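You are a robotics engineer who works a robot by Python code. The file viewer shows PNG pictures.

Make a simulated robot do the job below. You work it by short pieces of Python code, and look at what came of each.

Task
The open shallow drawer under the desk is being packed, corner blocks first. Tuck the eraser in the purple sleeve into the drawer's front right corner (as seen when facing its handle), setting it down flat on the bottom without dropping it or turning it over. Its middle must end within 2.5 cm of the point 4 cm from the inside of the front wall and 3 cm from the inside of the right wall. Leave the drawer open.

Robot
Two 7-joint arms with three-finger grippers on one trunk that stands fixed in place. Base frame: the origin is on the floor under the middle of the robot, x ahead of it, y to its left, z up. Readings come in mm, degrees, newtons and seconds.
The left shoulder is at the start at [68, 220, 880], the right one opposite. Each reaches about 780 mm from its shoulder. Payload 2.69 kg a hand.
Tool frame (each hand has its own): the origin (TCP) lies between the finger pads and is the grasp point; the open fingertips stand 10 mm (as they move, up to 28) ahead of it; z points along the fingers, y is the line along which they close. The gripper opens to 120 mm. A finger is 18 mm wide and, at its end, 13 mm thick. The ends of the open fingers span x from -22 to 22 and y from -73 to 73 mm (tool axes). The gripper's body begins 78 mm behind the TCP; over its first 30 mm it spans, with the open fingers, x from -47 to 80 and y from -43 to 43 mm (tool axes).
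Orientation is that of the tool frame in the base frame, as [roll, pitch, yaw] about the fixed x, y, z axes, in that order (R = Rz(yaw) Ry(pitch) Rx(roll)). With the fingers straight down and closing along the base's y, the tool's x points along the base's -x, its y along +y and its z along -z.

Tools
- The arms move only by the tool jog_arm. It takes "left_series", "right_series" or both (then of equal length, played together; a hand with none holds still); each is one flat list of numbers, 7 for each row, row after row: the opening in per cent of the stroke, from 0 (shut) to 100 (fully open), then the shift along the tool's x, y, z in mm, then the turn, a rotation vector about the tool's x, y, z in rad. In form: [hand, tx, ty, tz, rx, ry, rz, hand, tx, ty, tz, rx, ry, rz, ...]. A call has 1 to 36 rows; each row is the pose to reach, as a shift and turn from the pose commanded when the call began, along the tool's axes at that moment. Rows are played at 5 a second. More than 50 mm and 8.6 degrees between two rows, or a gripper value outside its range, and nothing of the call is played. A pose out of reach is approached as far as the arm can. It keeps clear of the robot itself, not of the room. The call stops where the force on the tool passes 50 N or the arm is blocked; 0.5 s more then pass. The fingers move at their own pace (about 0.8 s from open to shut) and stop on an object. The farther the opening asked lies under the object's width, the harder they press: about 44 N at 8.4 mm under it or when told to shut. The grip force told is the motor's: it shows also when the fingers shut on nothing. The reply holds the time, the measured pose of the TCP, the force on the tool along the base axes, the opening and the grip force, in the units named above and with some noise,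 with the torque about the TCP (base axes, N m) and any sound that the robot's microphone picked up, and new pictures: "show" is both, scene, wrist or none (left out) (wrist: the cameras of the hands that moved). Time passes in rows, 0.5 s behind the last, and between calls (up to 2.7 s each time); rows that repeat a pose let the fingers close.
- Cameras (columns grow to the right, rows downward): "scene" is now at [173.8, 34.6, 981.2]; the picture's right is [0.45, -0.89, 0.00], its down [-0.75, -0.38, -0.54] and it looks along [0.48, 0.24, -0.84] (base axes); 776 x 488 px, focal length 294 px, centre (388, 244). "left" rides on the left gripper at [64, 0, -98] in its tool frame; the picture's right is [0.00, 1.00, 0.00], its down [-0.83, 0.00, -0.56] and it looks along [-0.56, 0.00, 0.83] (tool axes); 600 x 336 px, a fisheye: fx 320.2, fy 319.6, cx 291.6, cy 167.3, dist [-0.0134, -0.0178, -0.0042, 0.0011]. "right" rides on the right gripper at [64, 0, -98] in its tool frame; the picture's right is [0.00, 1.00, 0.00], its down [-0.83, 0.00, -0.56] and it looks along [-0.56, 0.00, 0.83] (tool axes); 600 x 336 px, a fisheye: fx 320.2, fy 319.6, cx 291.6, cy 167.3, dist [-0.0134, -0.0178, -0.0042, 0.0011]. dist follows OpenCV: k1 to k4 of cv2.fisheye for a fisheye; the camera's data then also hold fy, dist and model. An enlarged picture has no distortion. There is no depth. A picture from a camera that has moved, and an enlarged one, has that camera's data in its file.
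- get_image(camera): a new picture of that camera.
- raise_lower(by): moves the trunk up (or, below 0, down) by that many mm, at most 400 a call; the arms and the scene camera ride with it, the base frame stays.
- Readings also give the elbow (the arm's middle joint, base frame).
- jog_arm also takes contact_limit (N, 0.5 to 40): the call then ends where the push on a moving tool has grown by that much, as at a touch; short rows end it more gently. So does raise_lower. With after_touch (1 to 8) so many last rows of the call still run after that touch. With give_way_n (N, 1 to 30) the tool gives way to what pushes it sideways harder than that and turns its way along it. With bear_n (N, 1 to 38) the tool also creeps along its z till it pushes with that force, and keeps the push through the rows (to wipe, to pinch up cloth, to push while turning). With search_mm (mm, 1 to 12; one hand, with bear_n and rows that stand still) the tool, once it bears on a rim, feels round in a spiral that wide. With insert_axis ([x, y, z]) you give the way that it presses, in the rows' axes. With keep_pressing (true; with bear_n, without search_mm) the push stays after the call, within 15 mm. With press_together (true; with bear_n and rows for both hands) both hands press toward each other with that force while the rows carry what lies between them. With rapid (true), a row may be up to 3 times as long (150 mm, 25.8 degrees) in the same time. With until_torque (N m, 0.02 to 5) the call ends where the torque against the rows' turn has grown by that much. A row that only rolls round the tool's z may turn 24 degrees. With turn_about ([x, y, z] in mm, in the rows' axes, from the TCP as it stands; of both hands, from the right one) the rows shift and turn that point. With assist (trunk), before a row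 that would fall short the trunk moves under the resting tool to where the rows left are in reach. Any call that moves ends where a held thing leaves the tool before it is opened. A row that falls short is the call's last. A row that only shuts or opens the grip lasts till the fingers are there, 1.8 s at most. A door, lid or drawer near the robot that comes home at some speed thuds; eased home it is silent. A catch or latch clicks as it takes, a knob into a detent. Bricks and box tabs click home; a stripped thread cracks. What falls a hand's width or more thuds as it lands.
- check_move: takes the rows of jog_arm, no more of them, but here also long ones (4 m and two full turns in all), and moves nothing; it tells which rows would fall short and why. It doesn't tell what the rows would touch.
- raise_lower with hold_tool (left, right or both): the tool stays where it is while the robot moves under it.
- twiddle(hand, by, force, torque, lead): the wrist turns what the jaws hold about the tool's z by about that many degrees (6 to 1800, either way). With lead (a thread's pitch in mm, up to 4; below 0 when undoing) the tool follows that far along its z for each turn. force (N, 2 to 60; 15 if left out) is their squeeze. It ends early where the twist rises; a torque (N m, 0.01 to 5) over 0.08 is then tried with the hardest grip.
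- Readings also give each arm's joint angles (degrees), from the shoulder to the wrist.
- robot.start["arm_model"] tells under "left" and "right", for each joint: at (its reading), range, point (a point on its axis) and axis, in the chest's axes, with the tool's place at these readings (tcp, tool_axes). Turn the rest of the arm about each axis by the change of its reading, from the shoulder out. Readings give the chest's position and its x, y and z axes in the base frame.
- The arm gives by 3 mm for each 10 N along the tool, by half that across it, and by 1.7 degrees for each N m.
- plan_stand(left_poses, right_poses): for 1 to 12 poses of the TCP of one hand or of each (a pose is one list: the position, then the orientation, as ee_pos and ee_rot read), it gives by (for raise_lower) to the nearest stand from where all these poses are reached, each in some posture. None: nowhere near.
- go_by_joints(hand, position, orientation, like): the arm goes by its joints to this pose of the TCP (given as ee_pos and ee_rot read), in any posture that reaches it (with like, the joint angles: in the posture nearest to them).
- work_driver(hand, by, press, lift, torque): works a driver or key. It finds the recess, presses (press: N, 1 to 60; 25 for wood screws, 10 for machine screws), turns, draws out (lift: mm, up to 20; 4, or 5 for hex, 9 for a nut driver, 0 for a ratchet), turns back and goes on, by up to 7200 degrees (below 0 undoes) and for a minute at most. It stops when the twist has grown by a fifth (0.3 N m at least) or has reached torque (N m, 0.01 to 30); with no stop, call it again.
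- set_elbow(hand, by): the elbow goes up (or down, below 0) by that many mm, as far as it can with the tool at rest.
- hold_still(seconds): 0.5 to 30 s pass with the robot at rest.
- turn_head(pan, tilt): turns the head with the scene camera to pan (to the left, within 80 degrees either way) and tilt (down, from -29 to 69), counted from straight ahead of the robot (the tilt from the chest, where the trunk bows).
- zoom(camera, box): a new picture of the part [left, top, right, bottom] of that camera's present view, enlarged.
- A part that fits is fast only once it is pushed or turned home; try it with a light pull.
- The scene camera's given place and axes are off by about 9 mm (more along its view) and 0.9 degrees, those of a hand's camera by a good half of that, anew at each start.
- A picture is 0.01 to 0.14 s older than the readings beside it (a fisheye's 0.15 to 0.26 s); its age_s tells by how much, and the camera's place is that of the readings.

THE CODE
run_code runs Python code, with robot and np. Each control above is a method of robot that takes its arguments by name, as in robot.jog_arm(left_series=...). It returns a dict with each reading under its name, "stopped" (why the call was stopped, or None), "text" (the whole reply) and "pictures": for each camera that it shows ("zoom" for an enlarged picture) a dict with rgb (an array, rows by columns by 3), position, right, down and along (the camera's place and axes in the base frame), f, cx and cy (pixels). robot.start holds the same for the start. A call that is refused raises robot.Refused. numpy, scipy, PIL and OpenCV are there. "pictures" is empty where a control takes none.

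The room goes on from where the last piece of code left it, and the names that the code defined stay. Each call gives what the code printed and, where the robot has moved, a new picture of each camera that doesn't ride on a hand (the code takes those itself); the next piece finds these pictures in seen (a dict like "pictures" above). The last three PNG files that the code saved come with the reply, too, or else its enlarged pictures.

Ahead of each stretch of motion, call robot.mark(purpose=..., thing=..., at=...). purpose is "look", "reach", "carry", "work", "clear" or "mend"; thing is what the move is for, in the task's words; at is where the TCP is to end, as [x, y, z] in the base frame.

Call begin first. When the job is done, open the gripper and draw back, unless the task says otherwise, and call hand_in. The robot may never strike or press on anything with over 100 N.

Request:
begin()

```text
The code runs in /workdir/runs/start0.
time: 0.0
left_ee_pos: [380.4, 389.3, 990.5]
left_ee_rot: [-180.0, 0.0, 180.0]
left_ft_force: [-1.0, 0.5, -0.3]
left_moment: [-0.04, 0.01, 0.01]
left_grip_width: 120.2
left_gripper_force: 0.0
left_joint angles: [169.6, -14.3, -91.6, 72.5, 49.1, -113.3, -67.6]
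left_elbow: [267.9, 177.1, 1088.3]
right_ee_pos: [405.4, -10.4, 999.5]
right_ee_rot: [179.8, 0.2, 180.0]
right_ft_force: [-0.7, -0.3, 0.0]
right_moment: [0.03, -0.01, -0.03]
right_grip_width: 120.1
right_gripper_force: 0.1
right_joint angles: [169.6, 2.8, 89.2, 55.2, -50.8, -115.2, 61.1]
right_elbow: [270.7, -206.1, 1087.3]
trunk travel left (down, up): [-250.0, 188.0]
chest position: [50.5, 0.6, 890.9]
chest axes: [[0.8295, 0.0, -0.5585], [0.0, 1.0, 0.0], [0.5585, 0.0, 0.8295]]
head pan, tilt: [26.7, 57.1]
at 0 s; pictures: scene
```

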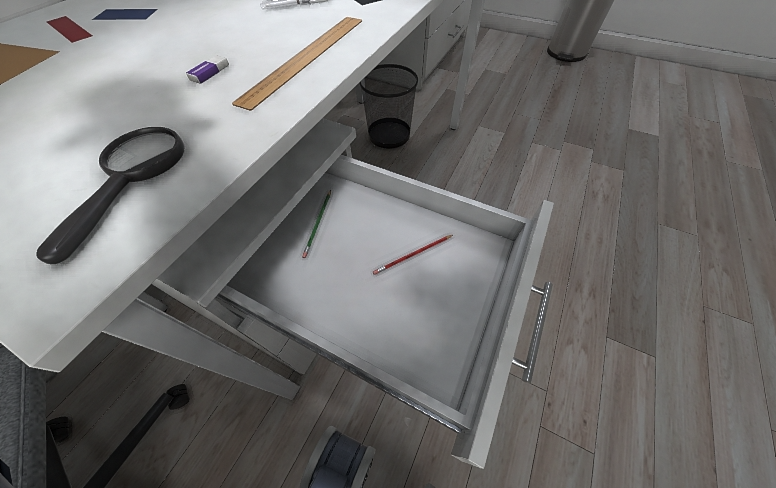

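```python
import numpy as np, cv2
from PIL import Image
print(robot.start.keys())
print({k:(v if k!='rgb' else v.shape) for k,v in robot.start['pictures']['scene'].items()})
print(robot.start['arm_model'])
L0=robot.get_image(camera='left'); R0=robot.get_image(camera='right')
for n,p in (('left',L0),('right',R0)):
    pp=p['pictures'][n]
    print({k:(v if k!='rgb' else v.shape) for k,v in pp.items()})
    Image.fromarray(pp['rgb']).save(f'{n}0.png')
z=robot.zoom(camera='scene',box=[150,30,270,110])
Image.fromarray(z['pictures']['zoom']['rgb']).save('z0.png')
print({k:(v if k!='rgb' else v.shape) for k,v in z['pictures']['zoom'].items()})
```

```text
dict_keys(['stopped', 'text', 'time', 'left_ee_pos', 'left_ee_rot', 'left_ft_force', 'left_moment', 'left_grip_width', 'left_gripper_force', 'left_joint angles', 'left_elbow', 'right_ee_pos', 'right_ee_rot', 'right_ft_force', 'right_moment', 'right_grip_width', 'right_gripper_force', 'right_joint angles', 'right_elbow', 'trunk travel left (down, up)', 'chest position', 'chest axes', 'head pan, tilt', 'pictures', 'arm_model'])
{'position': array([173.8,  34.6, 981.2]), 'right': array([ 0.4496, -0.8932,  0.    ]), 'down': array([-0.7502, -0.3777, -0.5427]), 'along': array([ 0.4848,  0.244 , -0.8399]), 'f': 293.9, 'cx': 388.0, 'cy': 244.0, 'age_s': 0.04, 'rgb': (488, 776, 3)}
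{'left': {'at': [169.6, -14.32, -91.62, 72.51, 49.1, -113.28, -67.65], 'range': [[-66.0, 170.0], [-23.0, 147.0], [-147.0, 147.0], [2.0, 144.0], [-164.0, 164.0], [-115.0, 115.0], [-172.0, 172.0]], 'point': [[20.0, 154.2, 0.0], [20.0, 220.2, 0.0], [35.3, 198.6, 83.3], [71.4, 175.6, 284.5], [81.9, 233.7, 353.2], [94.5, 389.0, 448.8], [125.2, 389.0, 403.2]], 'axis': [[0.0, -1.0, 0.0], [-0.9836, 0.0, 0.1806], [-0.175, 0.2474, -0.953], [-0.9844, -0.0274, 0.1736], [-0.0687, -0.8494, -0.5233], [0.7669, -0.3805, 0.5169], [-0.559, -0.0002, 0.8292]], 'slides': [False, False, False, False, False, False, False], 'tcp': [217.7, 389.1, 266.1], 'tool_axes': [[-0.8292, 0.0001, -0.559], [0.0, 1.0, 0.0003], [0.559, 0.0002, -0.8292]]}, 'right': {'at': [169.6, 2.79, 89.16, 55.17, -50.85, -115.17, 61.14], 'range': [[-66.0, 170.0], [-23.0, 147.0], [-147.0, 147.0], [2.0, 144.0], [-164.0, 164.0], [-115.0, 115.0], [-172.0, 172.0]], 'point': [[20.0, -154.2, 0.0], [20.0, -220.2, 0.0], [35.8, -224.5, 85.8], [73.2, -206.1, 287.4], [87.5, -155.3, 360.9], [109.8, -10.5, 470.2], [140.7, -10.4, 424.7]], 'axis': [[0.0, -1.0, 0.0], [0.9836, 0.0, -0.1806], [0.1804, -0.0486, 0.9824], [-0.9833, 0.0146, 0.1813], [0.122, 0.7921, 0.5981], [0.7254, -0.4825, 0.4909], [0.5612, 0.0017, -0.8277]], 'slides': [False, False, False, False, False, False, False], 'tcp': [233.5, -10.1, 287.8], 'tool_axes': [[-0.8277, -0.0003, -0.5612], [-0.0012, 1.0, 0.0012], [0.5612, 0.0017, -0.8277]]}}
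{'position': array([ 316.8,  389.9, 1089.3]), 'right': array([ 0.0049,  1.    , -0.001 ]), 'down': array([ 0.8306, -0.0036,  0.5569]), 'along': array([ 0.5569, -0.0036, -0.8306]), 'f': 320.2, 'cx': 291.6, 'cy': 167.3, 'fy': 319.6, 'dist': array([-0.0134, -0.0178, -0.0042,  0.0011]), 'model': 'fisheye', 'age_s': 0.227, 'rgb': (336, 600, 3)}
{'position': array([ 340.9,  -11.1, 1096.8]), 'right': array([-5.8e-03,  1.0e+00,  7.0e-04]), 'down': array([0.8294, 0.0044, 0.5586]), 'along': array([ 0.5586,  0.0038, -0.8294]), 'f': 320.2, 'cx': 291.6, 'cy': 167.3, 'fy': 319.6, 'dist': array([-0.0134, -0.0178, -0.0042,  0.0011]), 'model': 'fisheye', 'age_s': 0.185, 'rgb': (336, 600, 3)}
{'position': array([173.8,  34.6, 981.2]), 'right': array([ 0.4496, -0.8932,  0.    ]), 'down': array([-0.7502, -0.3777, -0.5427]), 'along': array([ 0.4848,  0.244 , -0.8399]), 'f': 1792.7, 'cx': 1473.8, 'cy': 1305.4, 'age_s': 0.04, 'rgb': (488, 776, 3)}
at 0 s; pictures: left0.png, right0.png, z0.png
```

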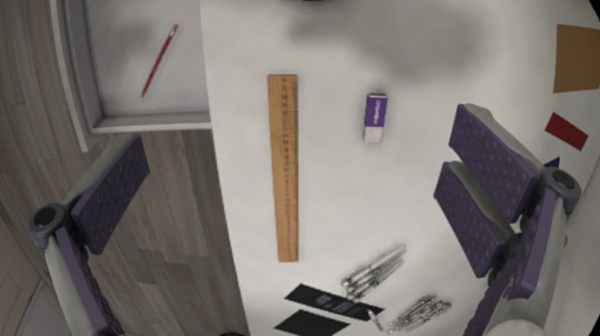

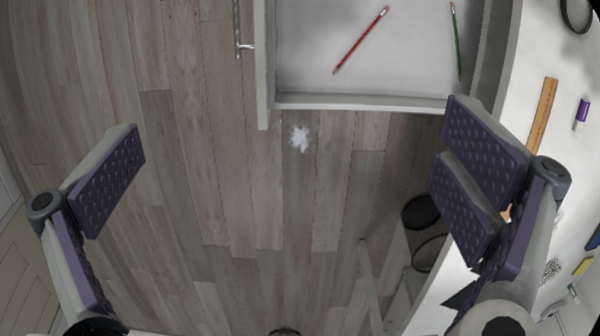

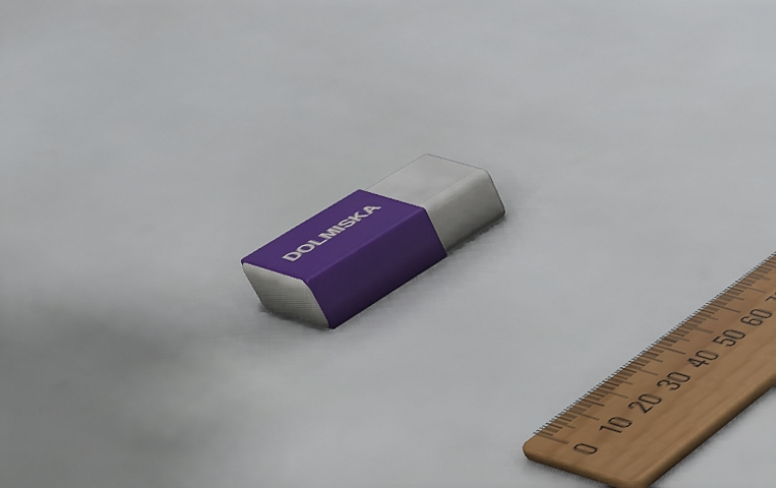

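```python
def Z(cam,box,name):
    z=robot.zoom(camera=cam,box=box)['pictures']['zoom']
    Image.fromarray(z['rgb']).save(name+'.png')
    print(name,{k:(v if k!='rgb' else v.shape) for k,v in z.items()})
    return z
zs_er=z['pictures']['zoom']
zs_c=Z('scene',[450,170,590,280],'zs_c')
zl_er=Z('left',[330,80,420,155],'zl_er')
zl_c=Z('left',[50,70,190,165],'zl_c')
```

```text
zs_c {'position': array([173.8,  34.6, 981.2]), 'right': array([ 0.4496, -0.8932,  0.    ]), 'down': array([-0.7502, -0.3777, -0.5427]), 'along': array([ 0.4848,  0.244 , -0.8399]), 'f': 1303.8, 'cx': -197.6, 'cy': 328.3, 'age_s': 0.04, 'rgb': (488, 776, 3)}
zl_er {'position': array([ 316.8,  389.9, 1089.3]), 'right': array([ 0.0049,  1.    , -0.001 ]), 'down': array([ 0.8306, -0.0036,  0.5569]), 'along': array([ 0.5569, -0.0036, -0.8306]), 'f': 1891.5, 'cx': -228.4, 'cy': 618.8, 'age_s': 0.227, 'rgb': (600, 600, 3)}
zl_c {'position': array([ 316.8,  389.9, 1089.3]), 'right': array([ 0.0049,  1.    , -0.001 ]), 'down': array([ 0.8306, -0.0036,  0.5569]), 'along': array([ 0.5569, -0.0036, -0.8306]), 'f': 877.8, 'cx': 888.4, 'cy': 482.4, 'age_s': 0.227, 'rgb': (600, 600, 3)}
at 0 s; pictures: zs_c.png, zl_er.png, zl_c.png
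```

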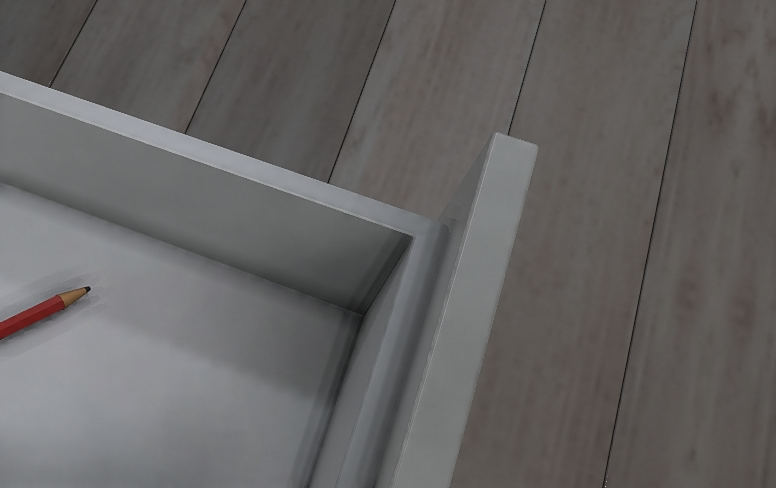

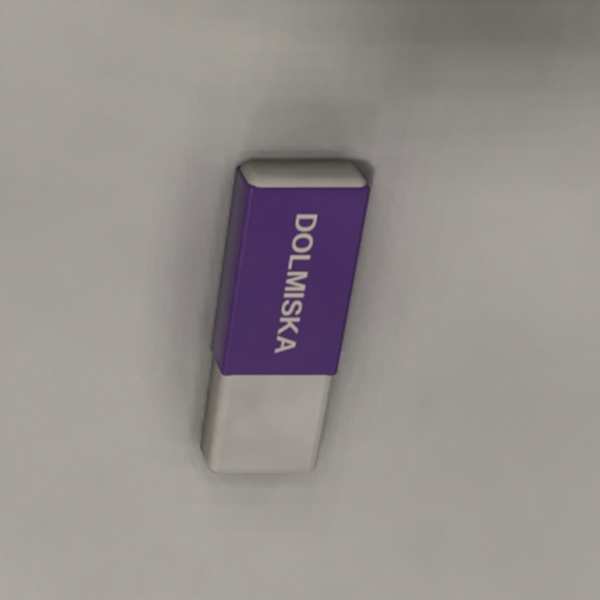

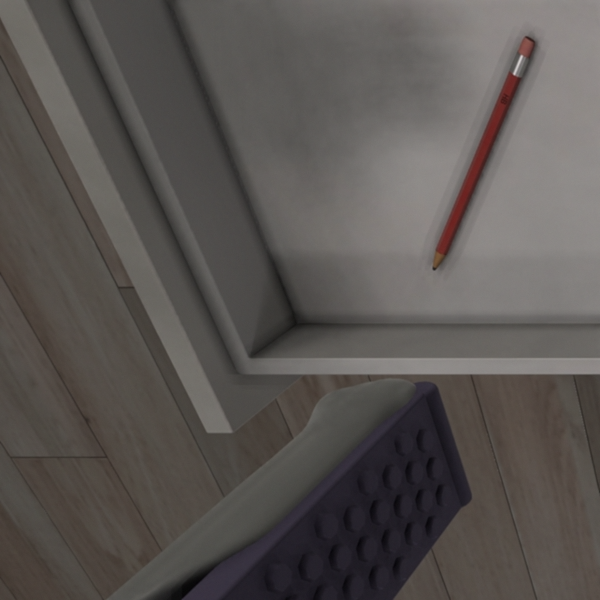

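```python
zr_c=Z('right',[225,40,365,145],'zr_c')
zs_d=Z('scene',[280,130,600,480],'zs_d')
zr_er=Z('right',[520,70,600,150],'zr_er')
```

```text
zr_c {'position': array([ 340.9,  -11.1, 1096.8]), 'right': array([-5.8e-03,  1.0e+00,  7.0e-04]), 'down': array([0.8294, 0.0044, 0.5586]), 'along': array([ 0.5586,  0.0038, -0.8294]), 'f': 1270.6, 'cx': 284.8, 'cy': 617.7, 'age_s': 0.185, 'rgb': (600, 600, 3)}
zs_d {'position': array([173.8,  34.6, 981.2]), 'right': array([ 0.4496, -0.8932,  0.    ]), 'down': array([-0.7502, -0.3777, -0.5427]), 'along': array([ 0.4848,  0.244 , -0.8399]), 'f': 409.8, 'cx': 315.5, 'cy': 158.9, 'age_s': 0.04, 'rgb': (488, 776, 3)}
zr_er {'position': array([ 340.9,  -11.1, 1096.8]), 'right': array([-5.8e-03,  1.0e+00,  7.0e-04]), 'down': array([0.8294, 0.0044, 0.5586]), 'along': array([ 0.5586,  0.0038, -0.8294]), 'f': 757.9, 'cx': -668.9, 'cy': 525.7, 'age_s': 0.185, 'rgb': (600, 600, 3)}
at 0 s; pictures: zr_c.png, zs_d.png, zr_er.png
```

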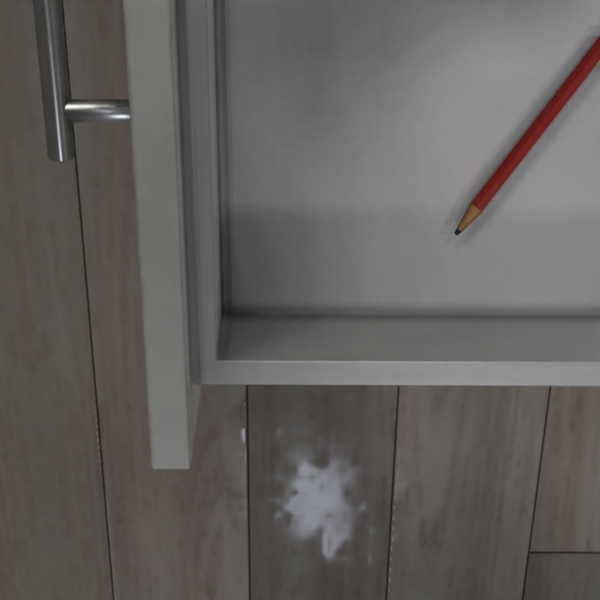

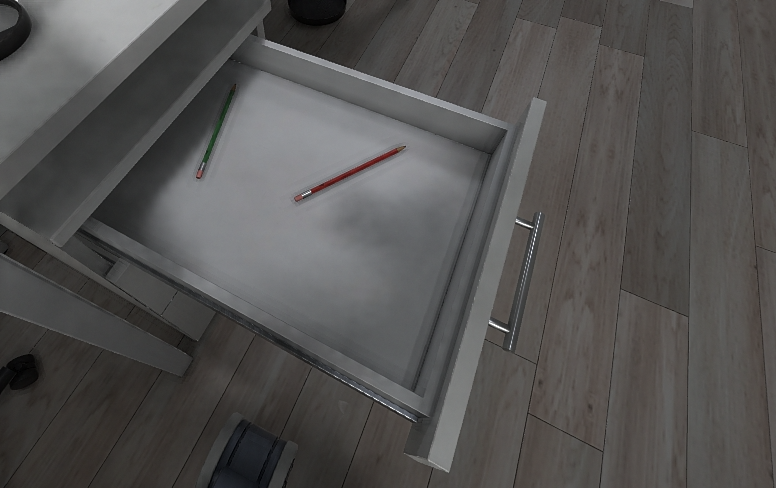

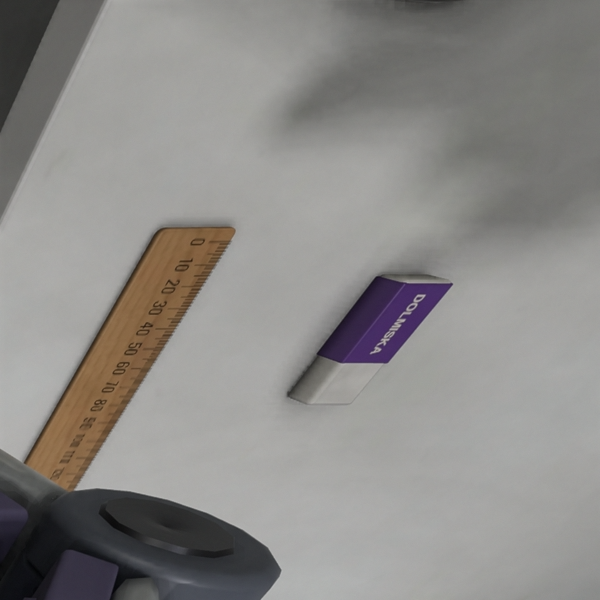

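```python
def ray(p,u,v):
    if p.get('model')=='fisheye':
        K=np.array([[p['f'],0,p['cx']],[0,p['fy'],p['cy']],[0,0,1.]])
        xy=cv2.fisheye.undistortPoints(np.array([[[u,v]]],float),K,np.array(p['dist'],float))[0,0]
    else:
        xy=((u-p['cx'])/p['f'],(v-p['cy'])/p['f'])
    d=xy[0]*np.array(p['right'])+xy[1]*np.array(p['down'])+np.array(p['along'])
    return np.array(p['position'],float),d/np.linalg.norm(d)
def tri(*obs):
    A=np.zeros((3,3));b=np.zeros(3);rs=[ray(*o) for o in obs]
    for o,d in rs:
        M=np.eye(3)-np.outer(d,d);A+=M;b+=M@o
    X=np.linalg.solve(A,b)
    return X.round(1),[round(float(np.linalg.norm(np.cross(X-o,d))),1) for o,d in rs]
def onz(p,u,v,z):
    o,d=ray(p,u,v);return (o+d*(z-o[2])/d[2]).round(1)
def proj(p,X):
    d=np.array(X,float)-p['position']
    c=np.array([d@p['right'],d@p['down'],d@p['along']])
    if p.get('model')=='fisheye':
        K=np.array([[p['f'],0,p['cx']],[0,p['fy'],p['cy']],[0,0,1.]])
        return cv2.fisheye.distortPoints(np.array([[c[:2]/c[2]]]),K,np.array(p['dist'],float))[0,0]
    return np.array([p['cx']+p['f']*c[0]/c[2],p['cy']+p['f']*c[1]/c[2]])
pts={
'sleeve top near -y':[(zs_er,305,281),(zl_er,249,187),(zr_er,406,283)],
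'sleeve top near +y':[(zs_er,241,262),(zl_er,370,187),(zr_er,453,283)],
'sleeve top far -y':[(zs_er,425,209),(zl_er,222,375),(zr_er,342,363)],
'sleeve top far +y':[(zs_er,359,189),(zl_er,338,375),(zr_er,387,363)],
'sleeve bot near -y':[(zs_er,331,329),(zl_er,237,166),(zr_er,378,276)],
'sleeve bot far -y':[(zs_er,447,256),(zl_er,211,348),(zr_er,317,354)],
'corner floor':[(zs_c,362,315),(zl_c,297,322),(zr_c,224,315)],
'corner top':[(zs_c,413,236),(zl_c,249,358),(zr_c,217,360)],
'front top outer':[(zs_c,538,146),(zl_c,208,433),(zr_c,152,468)],
'front top inner':[(zs_c,496,132),(zl_c,232,433),(zr_c,189,468)],
'pencil tip':[(zs_c,90,288),(zl_c,434,269),(zr_c,456,234)],
}
for k,o in pts.items():
    print(k,tri(*o),'| L+R',tri(o[1],o[2]),'| S+L',tri(o[0],o[1]))
```

```text
sleeve top near -y (array([440.7, 477.3, 754.2]), [3.1, 4.7, 3.7]) | L+R (array([442.3, 477. , 752.4]), [3.9, 3.9]) | S+L (array([441.7, 478. , 755.9]), [3.5, 3.5])
sleeve top near +y (array([441. , 499.7, 753.3]), [2.9, 4.8, 3.8]) | L+R (array([442.5, 499.6, 751.6]), [4.0, 4.0]) | S+L (array([442.3, 500.5, 754.8]), [3.4, 3.4])
sleeve top far -y (array([478.9, 477. , 754.2]), [2.8, 4.8, 3.8]) | L+R (array([480.4, 476.7, 752.8]), [4.0, 4.0]) | S+L (array([480. , 477.8, 755.8]), [3.4, 3.4])
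sleeve top far +y (array([479.2, 499.7, 753.8]), [2.8, 4.8, 4.1]) | L+R (array([480.8, 499.6, 752.1]), [4.2, 4.2]) | S+L (array([480.4, 500.5, 755.5]), [3.3, 3.3])
sleeve bot near -y (array([440.8, 477.4, 742.8]), [3.0, 4.8, 3.6]) | L+R (array([442.3, 477. , 741.3]), [3.9, 3.9]) | S+L (array([441.9, 478.2, 744.3]), [3.5, 3.5])
sleeve bot far -y (array([478.7, 477. , 742.9]), [2.7, 4.6, 3.8]) | L+R (array([480.2, 476.7, 741.4]), [3.9, 3.9]) | S+L (array([479.9, 477.8, 744.5]), [3.2, 3.2])
corner floor (array([569.5, -40.9, 497.5]), [3.1, 2.7, 3.8]) | L+R (array([568.7, -39. , 498.1]), [2.9, 2.9]) | S+L (array([575. , -44.5, 491.9]), [0.6, 0.6])
corner top (array([569.9, -41.3, 554.8]), [2.8, 3.2, 4.2]) | L+R (array([569.4, -39.9, 554.3]), [3.4, 3.4]) | S+L (array([575.6, -44.5, 550.3]), [0.5, 0.5])
front top outer (array([612.1, -70.7, 581.2]), [3.4, 3.6, 5.0]) | L+R (array([611.8, -69.4, 579.8]), [4.0, 4.0]) | S+L (array([619.1, -74.5, 576.7]), [0.9, 0.9])
front top inner (array([611.8, -54. , 581.7]), [3.5, 3.7, 5.0]) | L+R (array([611.3, -52.5, 580.7]), [4.0, 4.0]) | S+L (array([618.9, -57.8, 577. ]), [0.8, 0.8])
pencil tip (array([529.4,  70.6, 497.8]), [1.8, 3.2, 3.9]) | L+R (array([528.9,  71.6, 498.2]), [3.5, 3.5]) | S+L (array([533.8,  69.2, 493.7]), [0.4, 0.4])
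at 0 s; pictures: none, as the robot has not moved
```

```python
from scipy.spatial.transform import Rotation as Rot
S0=robot.start['pictures']['scene']; Lp0=L0['pictures']['left']; Rp0=R0['pictures']['right']
print('desk edge L',[onz(Lp0,*uv,743) for uv in [(201,10),(210,120),(245,320)]])
print('desk edge S',[onz(S0,*uv,743) for uv in [(32,366),(240,175),(430,12)]])
print('eraser far end',onz(zl_er,211,471,753.8),onz(zl_er,315,471,753.8),'near',onz(zl_er,249,187,753.8),onz(zl_er,370,187,753.8))
print('right wall top inner R',onz(zr_c,217,360,555),onz(zr_c,599,362,555),' L',onz(zl_c,249,358,555),onz(zl_c,599,358,555),' S',onz(zs_c,413,236,555),onz(zs_c,0,92,555))
print('front wall top inner R',onz(zr_c,214,0,555),' L',onz(zl_c,96,0,555), 'S',onz(zs_c,336,487,555))
print('shelf', [onz(S0,*uv,620) for uv in [(203,304),(354,128)]])
def RR(rpy): return Rot.from_euler('xyz',rpy,degrees=True).as_matrix()
Rdown=RR([180,0,180])
def rows_from(p0,R0_,wps):
    out=[]
    for (p,R,g) in wps:
        t=R0_.T@(np.array(p,float)-p0); r=Rot.from_matrix(R0_.T@R).as_rotvec()
        out+= [float(g),*map(float,t),*map(float,r)]
    return out
p0=np.array(robot.start['left_ee_pos']);Rs=RR(robot.start['left_ee_rot'])
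w=[([470,488,840],Rdown,45),([470,488,773],Rdown,45),([470,488,820],Rdown,45),([500,250,810],Rdown,45),([530,60,700],Rdown,45),([532,5,620],Rdown,45),([532,5,527],Rdown,45)]
print(robot.check_move(left_series=rows_from(p0,Rs,w))['text'])
print(robot.plan_stand(left_poses=[[*x[0],180,0,180] for x in w])['text'])
```

```text
desk edge L [array([344.8, 292.1, 743. ]), array([479. , 289.3, 743. ]), array([955.1, 283.5, 743. ])]
desk edge S [array([ 90.8, 296. , 743. ]), array([319.1, 296.2, 743. ]), array([834.4, 274.5, 743. ])]
eraser far end [506.  477.8 753.8] [506.1 498.9 753.8] near [445.9 477.3 753.8] [446.  499.7 753.8]
right wall top inner R [565.4 -40.1 555. ] [565.4 132.9 555. ]  L [572.9 -40.2 555. ] [573.9 194.3 555. ]  S [571.8 -43.9 555. ] [569.7 136.4 555. ]
front wall top inner R [417.5 -37.7 555. ]  L [362.  -35.5 555. ] S [445.5 -44.2 555. ]
shelf [array([192.3, 311.6, 620. ]), array([594.6, 321.2, 620. ])]
left hand would fall short: row 4, 5, 6, 7 (row 4: the arm would meet the robot's body; short by 54.0 mm and 0.0 degrees; another posture of the arm reaches the last pose; with assist the robot looks for a place from which the rows are in reach)
by: 0.0
at 0 s; pictures: scene
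```

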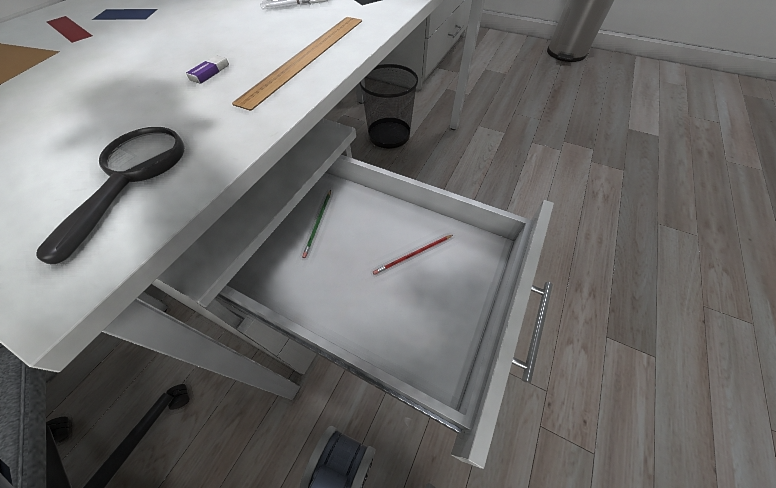

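```python
from scipy.optimize import least_squares
AM=robot.start['arm_model']
Cp=np.array(robot.start['chest position']); CA=np.array(robot.start['chest axes']).T  # columns = axes
def fk(q,side='left',Cp=Cp,CA=CA):
    m=AM[side]; R=np.eye(3); t=np.zeros(3); P=[]
    for i in range(7):
        a=np.array(m['axis'][i]);a=a/np.linalg.norm(a);p=np.array(m['point'][i])
        P.append(Cp+CA@(R@p+t))
        Ri=Rot.from_rotvec(a*np.radians(q[i]-m['at'][i])).as_matrix()
        t=R@(p-Ri@p)+t; R=R@Ri
    return Cp+CA@(R@np.array(m['tcp'])+t), CA@R@np.array(m['tool_axes']).T, np.array(P)
p,R,P=fk(AM['left']['at']);print(p,R.round(3),P.round(0))
lo,hi=np.array(AM['left']['range']).T
def ik(pt,Rt,q0,side='left',Cp=Cp):
    def f(q):
        p,R,_=fk(q,side,Cp)
        return np.r_[p-pt,200*Rot.from_matrix(Rt.T@R).as_rotvec(),0.002*(q-q0)]
    s=least_squares(f,np.clip(q0,lo+1e-3,hi-1e-3),bounds=(lo,hi),max_nfev=60)
    return s.x,np.linalg.norm(s.fun[:6])
rng=np.random.default_rng(0)
for name,pt in (('pre',[470,488,840]),('grasp',[470,488,773]),('mid',[500,250,810]),('place',[532,5,527])):
    sols=[]
    for k in range(45):
        q,e=ik(np.array(pt,float),Rdown,rng.uniform(lo,hi))
        if e<1: sols.append(q)
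    print(name)
    sols.sort(key=lambda q:(np.sign(q[5]),q[2]))
    for q in sols: print('  ',q.round(0),fk(q)[2][3].round(0))
```

```text
[379.699  389.7    990.0445] [[-1.     0.     0.001]
 [ 0.     1.     0.   ]
 [-0.001  0.    -1.   ]] [[  67.  155.  880.]
 [  67.  221.  880.]
 [ 126.  199.  940.]
 [ 269.  176. 1087.]
 [ 316.  234. 1138.]
 [ 380.  390. 1210.]
 [ 380.  390. 1155.]]
pre
   [  -4.  129. -147.   59.  -58.  -96.   -6.] [ 208.  436. 1020.]
   [ -14.  124. -124.   59.  -73. -104.   -2.] [212. 450. 989.]
   [ -21.  122. -110.   59.  -80. -108.   -1.] [217. 455. 972.]
   [ -33.  121.  -87.   59.  -92. -115.   -1.] [226. 457. 948.]
   [159.   5. -70.  59.  49. -91. -58.] [ 308.  273. 1037.]
   [165.   8. -59.  59.  37. -86. -53.] [ 293.  284. 1055.]
   [ 170.   55.   47.   59.  -67. -101.   -3.] [ 210.  446. 1000.]
   [ 169.   55.   50.   59.  -69. -102.   -3.] [210. 447. 997.]
   [ 152.   59.   84.   59.  -87. -112.   -1.] [222. 456. 957.]
   [ 147.   59.   93.   59.  -92. -115.   -1.] [226. 457. 948.]
   [ 147.   59.   93.   59.  -92. -115.   -1.] [226. 457. 948.]
   [ 135.    6. -114.   59.  -88.  115.  114.] [346. 276. 947.]
   [ 135.    6. -114.   59.  -88.  115.  114.] [346. 276. 947.]
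   [ 135.    6. -114.   59.  -88.  115.  114.] [346. 276. 947.]
   [ 144.    3.  -98.   59. -104.  106.  115.] [338. 266. 982.]
   [ 147.    3.  -91.   59. -110.  102.  116.] [332. 265. 995.]
   [ 156.    4.  -76.   59. -126.   94.  120.] [ 315.  269. 1027.]
   [ 158.    4.  -73.   59. -128.   92.  121.] [ 312.  270. 1032.]
grasp
   [  -8.  124. -147.   68.  -62.  -87.   -2.] [202. 454. 994.]
   [ -13.  120. -135.   68.  -69.  -92.    0.] [201. 462. 976.]
   [ -18.  118. -127.   68.  -73.  -94.    1.] [202. 466. 965.]
   [ 122.    4. -118.   68.  103. -115.  -69.] [356. 268. 885.]
   [ -28.  116. -110.   68.  -81. -100.    2.] [205. 471. 943.]
   [ -32.  115. -103.   68.  -84. -102.    3.] [207. 472. 935.]
   [144.   0. -83.  68.  69. -92. -67.] [342. 251. 976.]
   [149.   1. -75.  68.  60. -86. -65.] [333. 255. 998.]
   [157.   4. -62.  68.  47. -79. -59.] [ 316.  268. 1026.]
   [159.   5. -59.  68.  44. -77. -58.] [ 311.  273. 1032.]
   [167.  11. -45.  68.  27. -71. -49.] [ 288.  298. 1055.]
   [168.  59.  42.  68. -67. -90.  -0.] [201. 460. 980.]
   [ 132.   65.  103.   68.  -94. -109.    3.] [215. 472. 906.]
   [ 121.   63.  121.   68. -103. -115.    2.] [223. 468. 885.]
   [ 121.   63.  121.   68. -103. -115.    2.] [223. 468. 885.]
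   [ 122.    4. -118.   68.  -77.  115.  111.] [356. 268. 885.]
   [ 122.    4. -118.   68.  -77.  115.  111.] [356. 268. 885.]
   [ 124.    4. -115.   68.  -80.  113.  111.] [356. 265. 892.]
   [ 144.    0.  -83.   68. -111.   91.  113.] [341. 251. 977.]
   [ 156.    4.  -64.   68. -131.   80.  120.] [ 319.  266. 1022.]
   [ 162.    8.  -53.   68. -143.   75.  125.] [ 302.  281. 1042.]
   [ 166.   11.  -45.   68. -153.   72.  131.] [ 289.  297. 1055.]
mid
   [ -11.  145. -133.   82.  -53.  -84.   31.] [ 258.  370. 1044.]
   [ -16.  142. -125.   82.  -58.  -88.   34.] [ 263.  381. 1026.]
   [ -22.  139. -114.   82.  -65.  -93.   37.] [ 270.  390. 1004.]
   [ -25.  139. -109.   82.  -68.  -96.   38.] [274. 394. 993.]
   [ -29.  138. -103.   82.  -71.  -98.   39.] [278. 396. 982.]
   [159.  40.  65.  82. -64. -92.  37.] [ 270.  389. 1007.]
   [159.  40.  65.  82. -64. -93.  37.] [ 270.  390. 1006.]
   [158.  41.  66.  82. -65. -93.  37.] [ 270.  390. 1004.]
   [ 147.   43.   85.   82.  -75. -102.   40.] [283. 398. 967.]
   [ 137.   43.  100.   82.  -83. -110.   42.] [293. 397. 937.]
   [ 137.   43.  100.   82.  -83. -110.   42.] [294. 397. 937.]
   [ 135.   42.  103.   82.  -84. -111.   42.] [296. 396. 930.]
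   [ 133.   42.  106.   82.  -86. -113.   42.] [298. 395. 925.]
   [ 133.   42.  106.   82.  -86. -113.   42.] [298. 395. 924.]
   [ -13.  144. -130.   82.  125.   85. -148.] [ 260.  375. 1037.]
   [ -46.  138.  -75.   82.   95.  112. -138.] [297. 395. 927.]
   [ 169.   35.   46.   82.  128.   83. -149.] [ 258.  370. 1044.]
   [ 157.   41.   68.   82.  114.   94. -143.] [272. 392. 999.]
   [ 150.   42.   79.   82.  108.   99. -141.] [279. 397. 978.]
   [ 140.   43.   95.   82.  100.  107. -139.] [290. 398. 946.]
   [ 132.   42.  107.   82.   93.  113. -138.] [299. 394. 922.]
   [ 132.   42.  108.   82.   93.  114. -138.] [299. 394. 921.]
   [ 130.   41.  110.   82.   92.  115. -138.] [301. 393. 916.]
place
   [135. -23.   8.  51.  -5. -49.  27.] [334. 103. 903.]
   [135. -23.   8.  51.  -5. -49.  27.] [334. 103. 903.]
   [135. -23.   8.  51.  -5. -49.  27.] [334. 103. 903.]
   [135. -22.  10.  51.  -8. -49.  29.] [336. 108. 902.]
   [129. -10.  37.  51. -46. -55.  44.] [352. 153. 884.]
   [117.  -1.  69.  51. -82. -70.  52.] [355. 188. 836.]
   [ 109.    1.   89.   51. -101.  -80.   52.] [348. 195. 802.]
   [ 106.    0.   94.   51. -107.  -82.   51.] [345. 195. 792.]
   [ 104.    0.   99.   51. -111.  -84.   51.] [343. 194. 785.]
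   [ 130.  -11.   34.   51.  138.   54. -137.] [350. 148. 888.]
   [ 126.   -7.   46.   51.  123.   59. -132.] [354. 165. 873.]
   [ 118.   -2.   67.   51.  101.   69. -128.] [355. 187. 841.]
   [ 116.   -1.   72.   51.   95.   71. -128.] [354. 190. 832.]
   [ 111.    0.   84.   51.   83.   77. -128.] [350. 195. 810.]
   [ 110.    0.   86.   51.   81.   78. -128.] [349. 195. 807.]
   [ 107.    1.   93.   51.   74.   82. -129.] [346. 195. 794.]
   [ 105.    0.   96.   51.   72.   83. -129.] [344. 195. 790.]
   [ 100.   -1.  108.   51.   60.   88. -131.] [336. 190. 770.]
at 0 s; pictures: none, as the robot has not moved
```

```python
qs=np.array(AM['left']['at'])
for pt,q0 in (([470,488,850],[165,56,58,59,-72,-104,-2]),([470,488,870],[165,56,58,59,-72,-104,-2])):
    qg,e=ik(np.array(pt,float),Rdown,np.array(q0,float));print(pt,qg.round(1),e)
    for s in np.linspace(0,1,11):
        p,R,P=fk(qs+(qg-qs)*s)
        print(round(s,1),p.round(0),'z axis',R[:,2].round(2),'elbow',P[3].round(0),'wrist',P[5].round(0))
# follow the carry in the elbow-out family
q=qg
for pt in ([470,488,850],[470,488,773],[470,488,810],[485,370,815],[500,250,800],[520,120,740],[532,20,650],[532,5,600],[532,5,527]):
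    q,e=ik(np.array(pt,float),Rdown,q);P=fk(q)[2];print(pt,q.round(0),round(e,2),'elbow',P[3].round(0))
```

```text
[470, 488, 850] [ 165.9   55.5   57.6   56.8  -73.1 -105.2   -3. ] 8.446753511008828e-06
0.0 [380. 390. 990.] z axis [ 0.  0. -1.] elbow [ 269.  176. 1087.] wrist [ 380.  390. 1210.]
0.1 [368. 402. 933.] z axis [-0.23 -0.14 -0.96] elbow [ 277.  211. 1083.] wrist [ 419.  433. 1146.]
0.2 [356. 408. 888.] z axis [-0.43 -0.22 -0.88] elbow [ 283.  244. 1076.] wrist [ 450.  456. 1081.]
0.3 [349. 410. 853.] z axis [-0.57 -0.24 -0.78] elbow [ 285.  275. 1067.] wrist [ 476.  462. 1026.]
0.4 [350. 411. 826.] z axis [-0.66 -0.2  -0.72] elbow [ 284.  304. 1057.] wrist [496. 456. 985.]
0.5 [359. 413. 806.] z axis [-0.69 -0.14 -0.71] elbow [ 280.  331. 1047.] wrist [511. 444. 962.]
0.6 [377. 415. 793.] z axis [-0.66 -0.08 -0.75] elbow [ 274.  357. 1036.] wrist [521. 432. 958.]
0.7 [401. 421. 790.] z axis [-0.56 -0.03 -0.83] elbow [ 264.  381. 1026.] wrist [525. 427. 972.]
0.8 [429. 432. 798.] z axis [-0.41 -0.01 -0.91] elbow [ 251.  404. 1015.] wrist [519. 433. 999.]
0.9 [454. 453. 819.] z axis [-0.22 -0.   -0.98] elbow [ 234.  426. 1004.] wrist [ 502.  454. 1034.]
1.0 [470. 488. 850.] z axis [ 0. -0. -1.] elbow [215. 447. 992.] wrist [ 470.  488. 1070.]
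[470, 488, 870] [ 166.8   53.1   57.9   52.6  -72.8 -107.7   -4.9] 3.161686297470363e-05
0.0 [380. 390. 990.] z axis [ 0.  0. -1.] elbow [ 269.  176. 1087.] wrist [ 380.  390. 1210.]
0.1 [369. 401. 936.] z axis [-0.23 -0.13 -0.96] elbow [ 277.  210. 1083.] wrist [ 420.  430. 1148.]
0.2 [359. 405. 893.] z axis [-0.43 -0.21 -0.88] elbow [ 282.  241. 1077.] wrist [ 453.  451. 1087.]
0.3 [355. 407. 860.] z axis [-0.57 -0.22 -0.79] elbow [ 285.  271. 1069.] wrist [ 480.  455. 1035.]
0.4 [357. 408. 835.] z axis [-0.65 -0.18 -0.74] elbow [ 284.  299. 1059.] wrist [501. 449. 998.]
0.5 [368. 410. 818.] z axis [-0.67 -0.12 -0.73] elbow [ 281.  325. 1050.] wrist [517. 436. 978.]
0.6 [386. 413. 808.] z axis [-0.64 -0.06 -0.77] elbow [ 275.  350. 1041.] wrist [526. 425. 978.]
0.7 [410. 420. 808.] z axis [-0.54 -0.01 -0.84] elbow [ 266.  373. 1031.] wrist [529. 422. 993.]
0.8 [435. 432. 819.] z axis [-0.39  0.01 -0.92] elbow [ 253.  396. 1022.] wrist [ 522.  430. 1021.]
0.9 [458. 454. 840.] z axis [-0.2   0.01 -0.98] elbow [ 238.  418. 1012.] wrist [ 503.  452. 1056.]
1.0 [470. 488. 870.] z axis [ 0. -0. -1.] elbow [ 220.  439. 1001.] wrist [ 470.  488. 1090.]
[470, 488, 850] [ 166.   55.   58.   57.  -73. -105.   -3.] 0.0 elbow [215. 447. 992.]
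[470, 488, 773] [161.  62.  56.  68. -75. -95.   1.] 0.0 elbow [202. 467. 961.]
[470, 488, 810] [ 164.   59.   57.   63.  -74. -100.   -0.] 0.0 elbow [207. 459. 975.]
[485, 370, 815] [164.  53.  59.  78. -68. -97.  20.] 0.0 elbow [227. 438. 994.]
[500, 250, 800] [160.  40.  62.  83. -63. -90.  36.] 0.0 elbow [ 269.  389. 1008.]
[520, 120, 740] [150.  21.  63.  78. -63. -80.  49.] 0.0 elbow [324. 304. 992.]
[532, 20, 650] [137.   4.  64.  63. -66. -74.  53.] 0.0 elbow [355. 214. 933.]
[532, 5, 600] [131.  -0.  62.  59. -68. -70.  53.] 0.0 elbow [358. 195. 902.]
[532, 5, 527] [122.  -3.  59.  51. -71. -65.  51.] 0.0 elbow [356. 180. 854.]
at 0 s; pictures: none, as the robot has not moved
```

```python
pre=[470,488,880]
qg,e=ik(np.array(pre,float),Rdown,np.array([162,54,66,52,-77,-110,-5.]));print(qg.round(1),e)
print(min(fk(qs+(qg-qs)*s)[0][2] for s in np.linspace(0,1,21)))
robot.mark(purpose='reach',thing='eraser in the purple sleeve',at=pre)
r=robot.go_by_joints(hand='left',position=pre,orientation=[180,0,180],like=[float(x) for x in qg])
print(r['text'])
L1=robot.get_image(camera='left')['pictures']['left'];Image.fromarray(L1['rgb']).save('left1.png')
c=proj(L1,[470,488,750]);print(c)
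zl1=Z('left',[int(c[0]-60),max(0,int(c[1]-60)),int(c[0]+60),int(c[1]+60)],'zl1')
```

```text
[ 163.7   52.8   66.    50.1  -77.7 -111.4   -5.4] 8.70111014028725e-06
809.1495855748844
time: 4.0
left_ee_pos: [470.0, 487.9, 880.9]
left_ee_rot: [180.0, 0.2, 179.8]
left_ft_force: [-0.7, 0.2, 0.7]
left_moment: [0.01, -0.02, 0.04]
left_grip_width: 120.2
left_gripper_force: 0.2
left_joint angles: [164.4, 53.2, 64.0, 51.0, -76.5, -110.4, -5.4]
left_elbow: [223.7, 438.7, 1002.0]
right_ee_pos: [405.5, -10.5, 999.5]
right_ee_rot: [179.8, 0.2, 180.0]
right_ft_force: [-0.3, 0.4, 0.1]
right_moment: [0.02, -0.01, 0.01]
right_grip_width: 120.1
right_gripper_force: 0.1
right_joint angles: [169.2, 3.1, 89.1, 55.9, -50.8, -114.7, 61.4]
right_elbow: [271.7, -206.6, 1091.6]
trunk travel left (down, up): [-250.0, 188.0]
chest position: [50.7, 0.1, 893.5]
chest axes: [[0.8311, 0.0, -0.5561], [0.0, 1.0, 0.0], [0.5561, 0.0, 0.8311]]
head pan, tilt: [26.7, 57.1]
[290.42553488  65.11410317]
zl1 {'position': array([405.6, 489.3, 979.3]), 'right': array([7.9e-03, 1.0e+00, 3.0e-04]), 'down': array([ 0.8286, -0.0068,  0.5597]), 'along': array([ 0.5597, -0.0042, -0.8286]), 'f': 1378.8, 'cx': 307.8, 'cy': 783.4, 'age_s': 0.213, 'rgb': (600, 600, 3)}
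at 4 s; pictures: scene, left1.png, zl1.png
```

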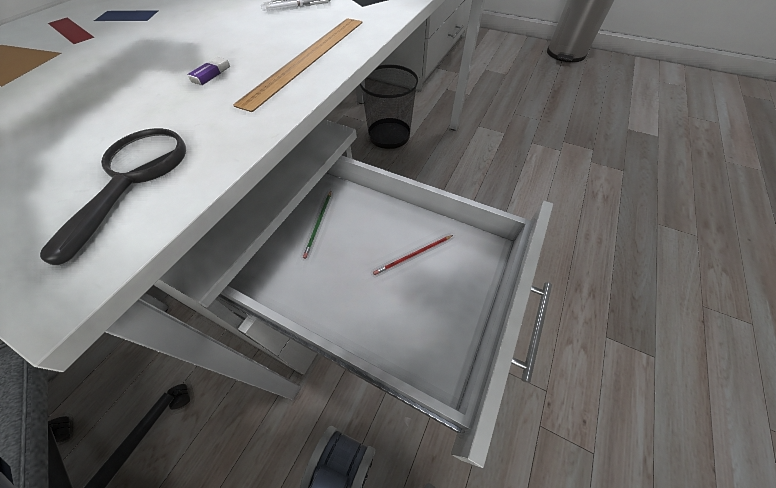

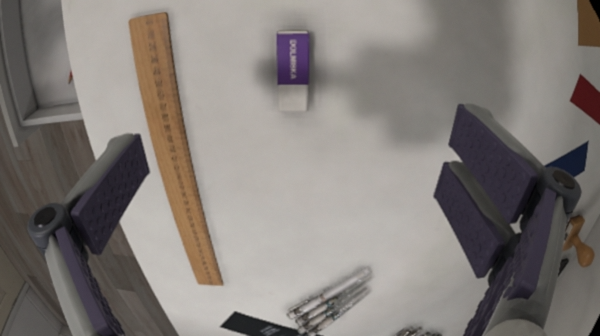

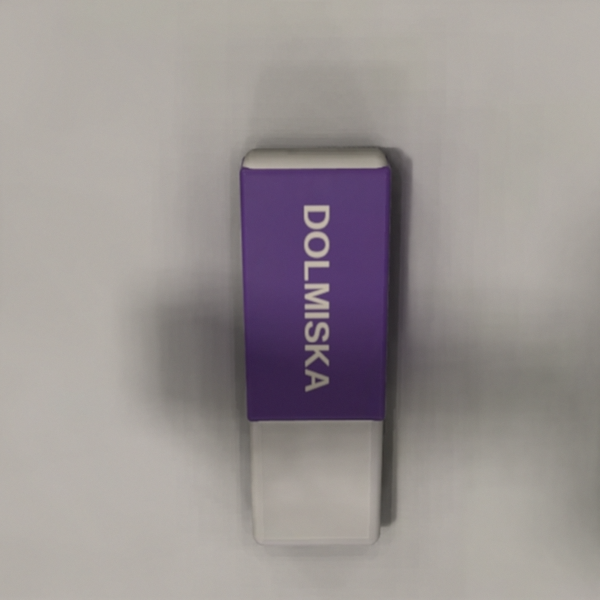

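```python
ext={'sleeve top near -y':(zl1,241,169),'sleeve top near +y':(zl1,391,169),'sleeve top far -y':(zl1,248,420),'sleeve top far +y':(zl1,385,420)}
for k,o in ext.items():
    print(k,tri(pts[k][1],o),tri(*pts[k],o))
zl1_r=Z('left',[110,0,230,120],'zl1_r')
zl1_c=Z('left',[0,60,110,160],'zl1_c')
zl1_f=Z('left',[150,220,290,336],'zl1_f')
```

```text
sleeve top near -y (array([446.4, 478.4, 750.8]), [0.6, 0.6]) (array([442.4, 478.7, 753.1]), [3.9, 3.8, 4.6, 3.1])
sleeve top near +y (array([446.9, 501.4, 749.8]), [0.8, 0.8]) (array([442.8, 501.4, 752. ]), [3.6, 3.9, 4.8, 3.0])
sleeve top far -y (array([486.1, 478.4, 749.8]), [0.3, 0.3]) (array([480.9, 478.4, 753.3]), [3.6, 3.7, 5.0, 3.5])
sleeve top far +y (array([486.6, 501.8, 748.9]), [0.4, 0.4]) (array([481.2, 501.3, 752.8]), [3.6, 3.7, 5.2, 3.5])
zl1_r {'position': array([405.6, 489.3, 979.3]), 'right': array([7.9e-03, 1.0e+00, 3.0e-04]), 'down': array([ 0.8286, -0.0068,  0.5597]), 'along': array([ 0.5597, -0.0042, -0.8286]), 'f': 1118.2, 'cx': 819.6, 'cy': 762.4, 'age_s': 0.213, 'rgb': (600, 600, 3)}
zl1_c {'position': array([405.6, 489.3, 979.3]), 'right': array([7.9e-03, 1.0e+00, 3.0e-04]), 'down': array([ 0.8286, -0.0068,  0.5597]), 'along': array([ 0.5597, -0.0042, -0.8286]), 'f': 716.2, 'cx': 1059.6, 'cy': 504.4, 'age_s': 0.213, 'rgb': (600, 600, 3)}
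zl1_f {'position': array([405.6, 489.3, 979.3]), 'right': array([7.9e-03, 1.0e+00, 3.0e-04]), 'down': array([ 0.8286, -0.0068,  0.5597]), 'along': array([ 0.5597, -0.0042, -0.8286]), 'f': 1127.6, 'cx': 605.4, 'cy': -155.4, 'age_s': 0.213, 'rgb': (600, 600, 3)}
at 4 s; pictures: zl1_r.png, zl1_c.png, zl1_f.png
```

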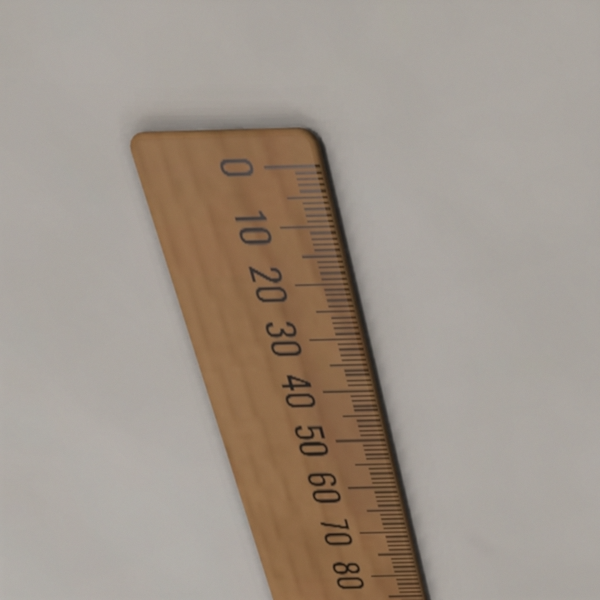

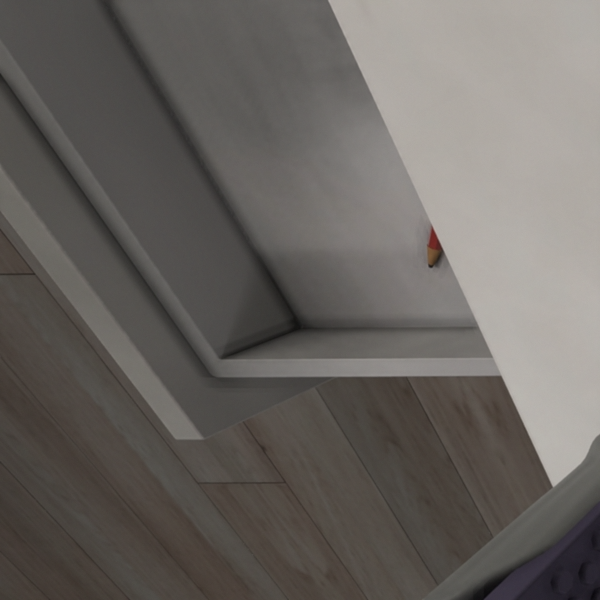

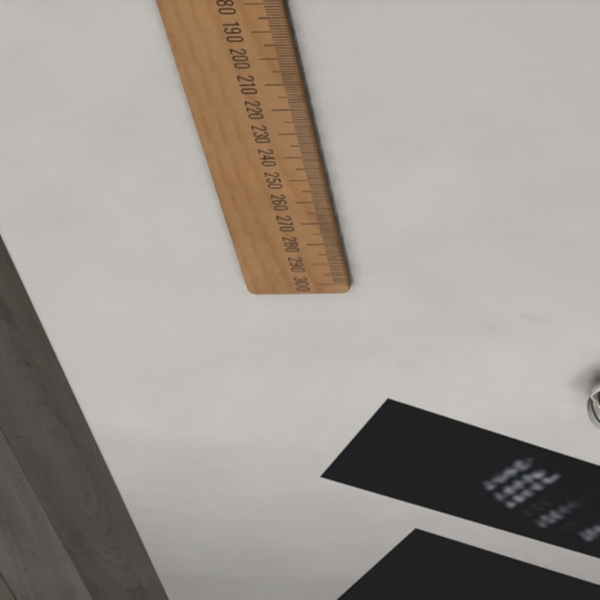

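```python
for z_ in (740,743,746):
    a=onz(zl1_r,265,168,z_);b=onz(zl1_r,372,576,z_);c=onz(zl1_f,318,285,z_)
    print(z_,a,b,c,np.linalg.norm(a-b),np.linalg.norm(a-c))
# bundle adjustment
obs=[]
for k,o in pts.items():
    for cam,oo in zip('SLR',o): obs.append((k,cam,oo))
for k,o in ext.items(): obs.append((k,'L',o))
obs+=[('corner floor','L',(zl1_c,299,327)),('corner top','L',(zl1_c,220,359)),('front top outer','L',(zl1_c,175,438)),('front top inner','L',(zl1_c,203,439)),('pencil tip','L',(zl1_c,430,267))]
obs+=[('r0','L',(zl1_r,265,168)),('r80','L',(zl1_r,372,576)),('r300','L',(zl1_f,318,285)),('r0','R',(zr_er,209,241)),('r0','S',(zs_er,538,436))]
def corr(p,e):
    M=np.array([p['right'],p['down'],p['along']]).T
    M2=M@Rot.from_rotvec(e[3:]).as_matrix()
    q=dict(p);q['position']=p['position']+M@e[:3];q['right'],q['down'],q['along']=M2.T
    return q
def BA(obs,extra=None,verbose=True):
    names=list(dict.fromkeys(k for k,_,_ in obs))
    X0=[]
    for n in names:
        oo=[o for k,c,o in obs if k==n]
        X0.append(tri(*oo)[0] if len(oo)>1 else onz(*oo[0],745))
    def f(x):
        E={c:x[6*i:6*i+6] for i,c in enumerate('SLR')};X=dict(zip(names,x[18:].reshape(-1,3)));r=[]
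        for k,c,(p,u,v) in obs:
            o,d=ray(corr(p,E[c]),u,v);w=X[k]-o
            r+=list(np.cross(w,d)/(0.4+0.0015*np.linalg.norm(w)))
        for c,s in zip('SLR',(1,.6,.6)):
            r+=list(E[c][:3]/(s*np.array([4,4,7.])))+list(E[c][3:]/np.radians(.55*s))
        r+=[(np.linalg.norm(X['r0']-X['r80'])-80)/.4,(np.linalg.norm(X['r0']-X['r300'])-300)/.8,(X['r0'][2]-X['r300'][2])/.3,(X['r0'][2]-X['r80'][2])/.3]
        t=[X[k][2] for k in names if k.startswith('sleeve top')];r+=list((np.array(t)-np.mean(t))/.3)
        if extra: r+=extra(X,E)
        return np.array(r)
    s=least_squares(f,np.r_[np.zeros(18),np.ravel(X0)],x_scale='jac')
    sd=np.sqrt(np.diag(np.linalg.inv(s.jac.T@s.jac)))
    E={c:s.x[6*i:6*i+6] for i,c in enumerate('SLR')};X=dict(zip(names,s.x[18:].reshape(-1,3)))
    if verbose:
        print('cost',s.cost,len(s.fun)-len(s.x))
        for c in 'SLR': print(c,E[c][:3].round(1),np.degrees(E[c][3:]).round(2))
        for n,sd_ in zip(names,sd[18:].reshape(-1,3)): print(n,X[n].round(1),sd_.round(1))
    return X,E
X,E=BA(obs)
l=corr(zl1,E['L']);zt=X['sleeve top far -y'][2]
print([onz(l,*uv,zt) for uv in [(256,544),(376,544),(241,169),(391,169)]])
```

```text
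740 [430.1 383.8 740. ] [514.2 384.6 740. ] [751.3 386.6 740. ] 84.10380490798264 321.2122040022763
743 [429.8 385.1 743. ] [512.8 385.9 743. ] [747.  387.9 743. ] 83.00385533214703 317.2123578929421
746 [429.5 386.4 746. ] [511.5 387.2 746. ] [742.6 389.2 746. ] 82.00390234616887 313.1125197113651
cost 29.89848995791723 107
S [ 3.3 -0.6  7.5] [ 0.07 -0.85  0.8 ]
L [-1.2 -3.   0.1] [-0.04  0.57  0.52]
R [ 1.8  2.5 -3.8] [-0.2  -0.01  0.34]
sleeve top near -y [442.7 480.5 755.6] [2.4 2.2 3.1]
sleeve top near +y [443.  502.7 755.6] [2.4 2.2 3.2]
sleeve top far -y [481.1 480.2 755.6] [2.4 2.2 3.1]
sleeve top far +y [481.4 502.8 755.6] [2.5 2.2 3.2]
sleeve bot near -y [442.6 479.7 745.4] [2.5 2.5 3.4]
sleeve bot far -y [480.7 479.6 744.9] [2.6 2.6 3.5]
corner floor [573.6 -37.5 486.1] [3.6 3.1 4.9]
corner top [574.1 -38.5 543.6] [3.5 2.9 4.5]
front top outer [616.4 -68.8 570.1] [3.7 3.  4.5]
front top inner [616.8 -52.  570.2] [3.7 3.  4.4]
pencil tip [532.8  75.8 489.3] [3.2 2.8 4.4]
r0 [426.  391.2 749.9] [2.4 2.3 2.9]
r80 [506.  391.9 749.9] [2.4 2.4 2.9]
r300 [726.7 394.1 750. ] [2.5 2.5 2.9]
[array([502.9, 481.2, 755.6]), array([503.2, 502. , 755.6]), array([442.4, 480.8, 755.6]), array([442.7, 503.2, 755.6])]
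at 4 s; pictures: none, as the robot has not moved
```

```python
last=r
def pose(r): return np.array(r['left_ee_pos'],float),RR(r['left_ee_rot'])
def ease(s): return s*s*(3-2*s)
def line(pa,pb,n,ga,gb,Ra=Rdown,Rb=Rdown):
    out=[]
    rv=Rot.from_matrix(Ra.T@Rb).as_rotvec()
    for i in range(1,n+1):
        s=ease(i/n)
        out.append((np.array(pa,float)+(np.array(pb,float)-pa)*s,Ra@Rot.from_rotvec(rv*s).as_matrix(),ga+(gb-ga)*min(1,i/max(1,n-2))))
    return out
p,R=pose(last)
tgt=[473,491,802]
robot.mark(purpose='reach',thing='eraser in the purple sleeve',at=tgt)
last=robot.jog_arm(left_series=rows_from(p,R,line(p,tgt,6,100,38,R,Rdown)),contact_limit=None,show='none') if False else robot.jog_arm(left_series=rows_from(p,R,line(p,tgt,6,100,38,R,Rdown)),show='wrist')
print(last['text'])
L2=robot.get_image(camera='left')['pictures']['left'];Image.fromarray(L2['rgb']).save('left2.png')
zs2=Z('scene',[130,0,280,100],'zs2')
zl2=Z('left',[190,40,410,260],'zl2')
```

```text
time: 5.6
left_ee_pos: [472.8, 491.0, 800.4]
left_ee_rot: [180.0, -0.4, -179.9]
left_ft_force: [-0.3, 0.4, 0.5]
left_moment: [0.03, 0.02, 0.03]
left_grip_width: 46.0
left_gripper_force: 0.0
left_joint angles: [159.7, 60.1, 61.8, 62.4, -76.6, -101.2, -0.6]
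left_elbow: [212.6, 458.0, 966.5]
right_ee_pos: [405.5, -10.4, 999.5]
right_ee_rot: [179.8, 0.2, 180.0]
right_ft_force: [-0.3, 0.1, 0.6]
right_moment: [0.01, -0.02, 0.01]
right_grip_width: 120.1
right_gripper_force: 0.1
right_joint angles: [169.9, 2.5, 89.2, 54.5, -50.8, -115.6, 60.9]
right_elbow: [272.6, -201.5, 1086.5]
left joints allow a turn about the tool's z of: [170.0, -170.0]
trunk travel left (down, up): [-250.0, 188.0]
chest position: [52.3, 0.1, 889.4]
chest axes: [[0.828, 0.0, -0.5608], [0.0, 1.0, 0.0], [0.5608, 0.0, 0.828]]
head pan, tilt: [26.7, 57.1]
zs2 {'position': array([174.4,  34.6, 978.7]), 'right': array([ 0.4496, -0.8932,  0.    ]), 'down': array([-0.7502, -0.3777, -0.5427]), 'along': array([ 0.4847,  0.244 , -0.8399]), 'f': 1434.1, 'cx': 1281.0, 'cy': 1190.7, 'age_s': 0.022, 'rgb': (488, 776, 3)}
zl2 {'position': array([409.8, 491.2, 899.9]), 'right': array([0.0037, 1.    , 0.0017]), 'down': array([ 0.8352, -0.0041,  0.5499]), 'along': array([ 5.499e-01, -6.000e-04, -8.352e-01]), 'f': 785.8, 'cx': 274.7, 'cy': 351.2, 'age_s': 0.209, 'rgb': (600, 600, 3)}
at 6 s; pictures: scene, left2.png, zs2.png, zl2.png
```

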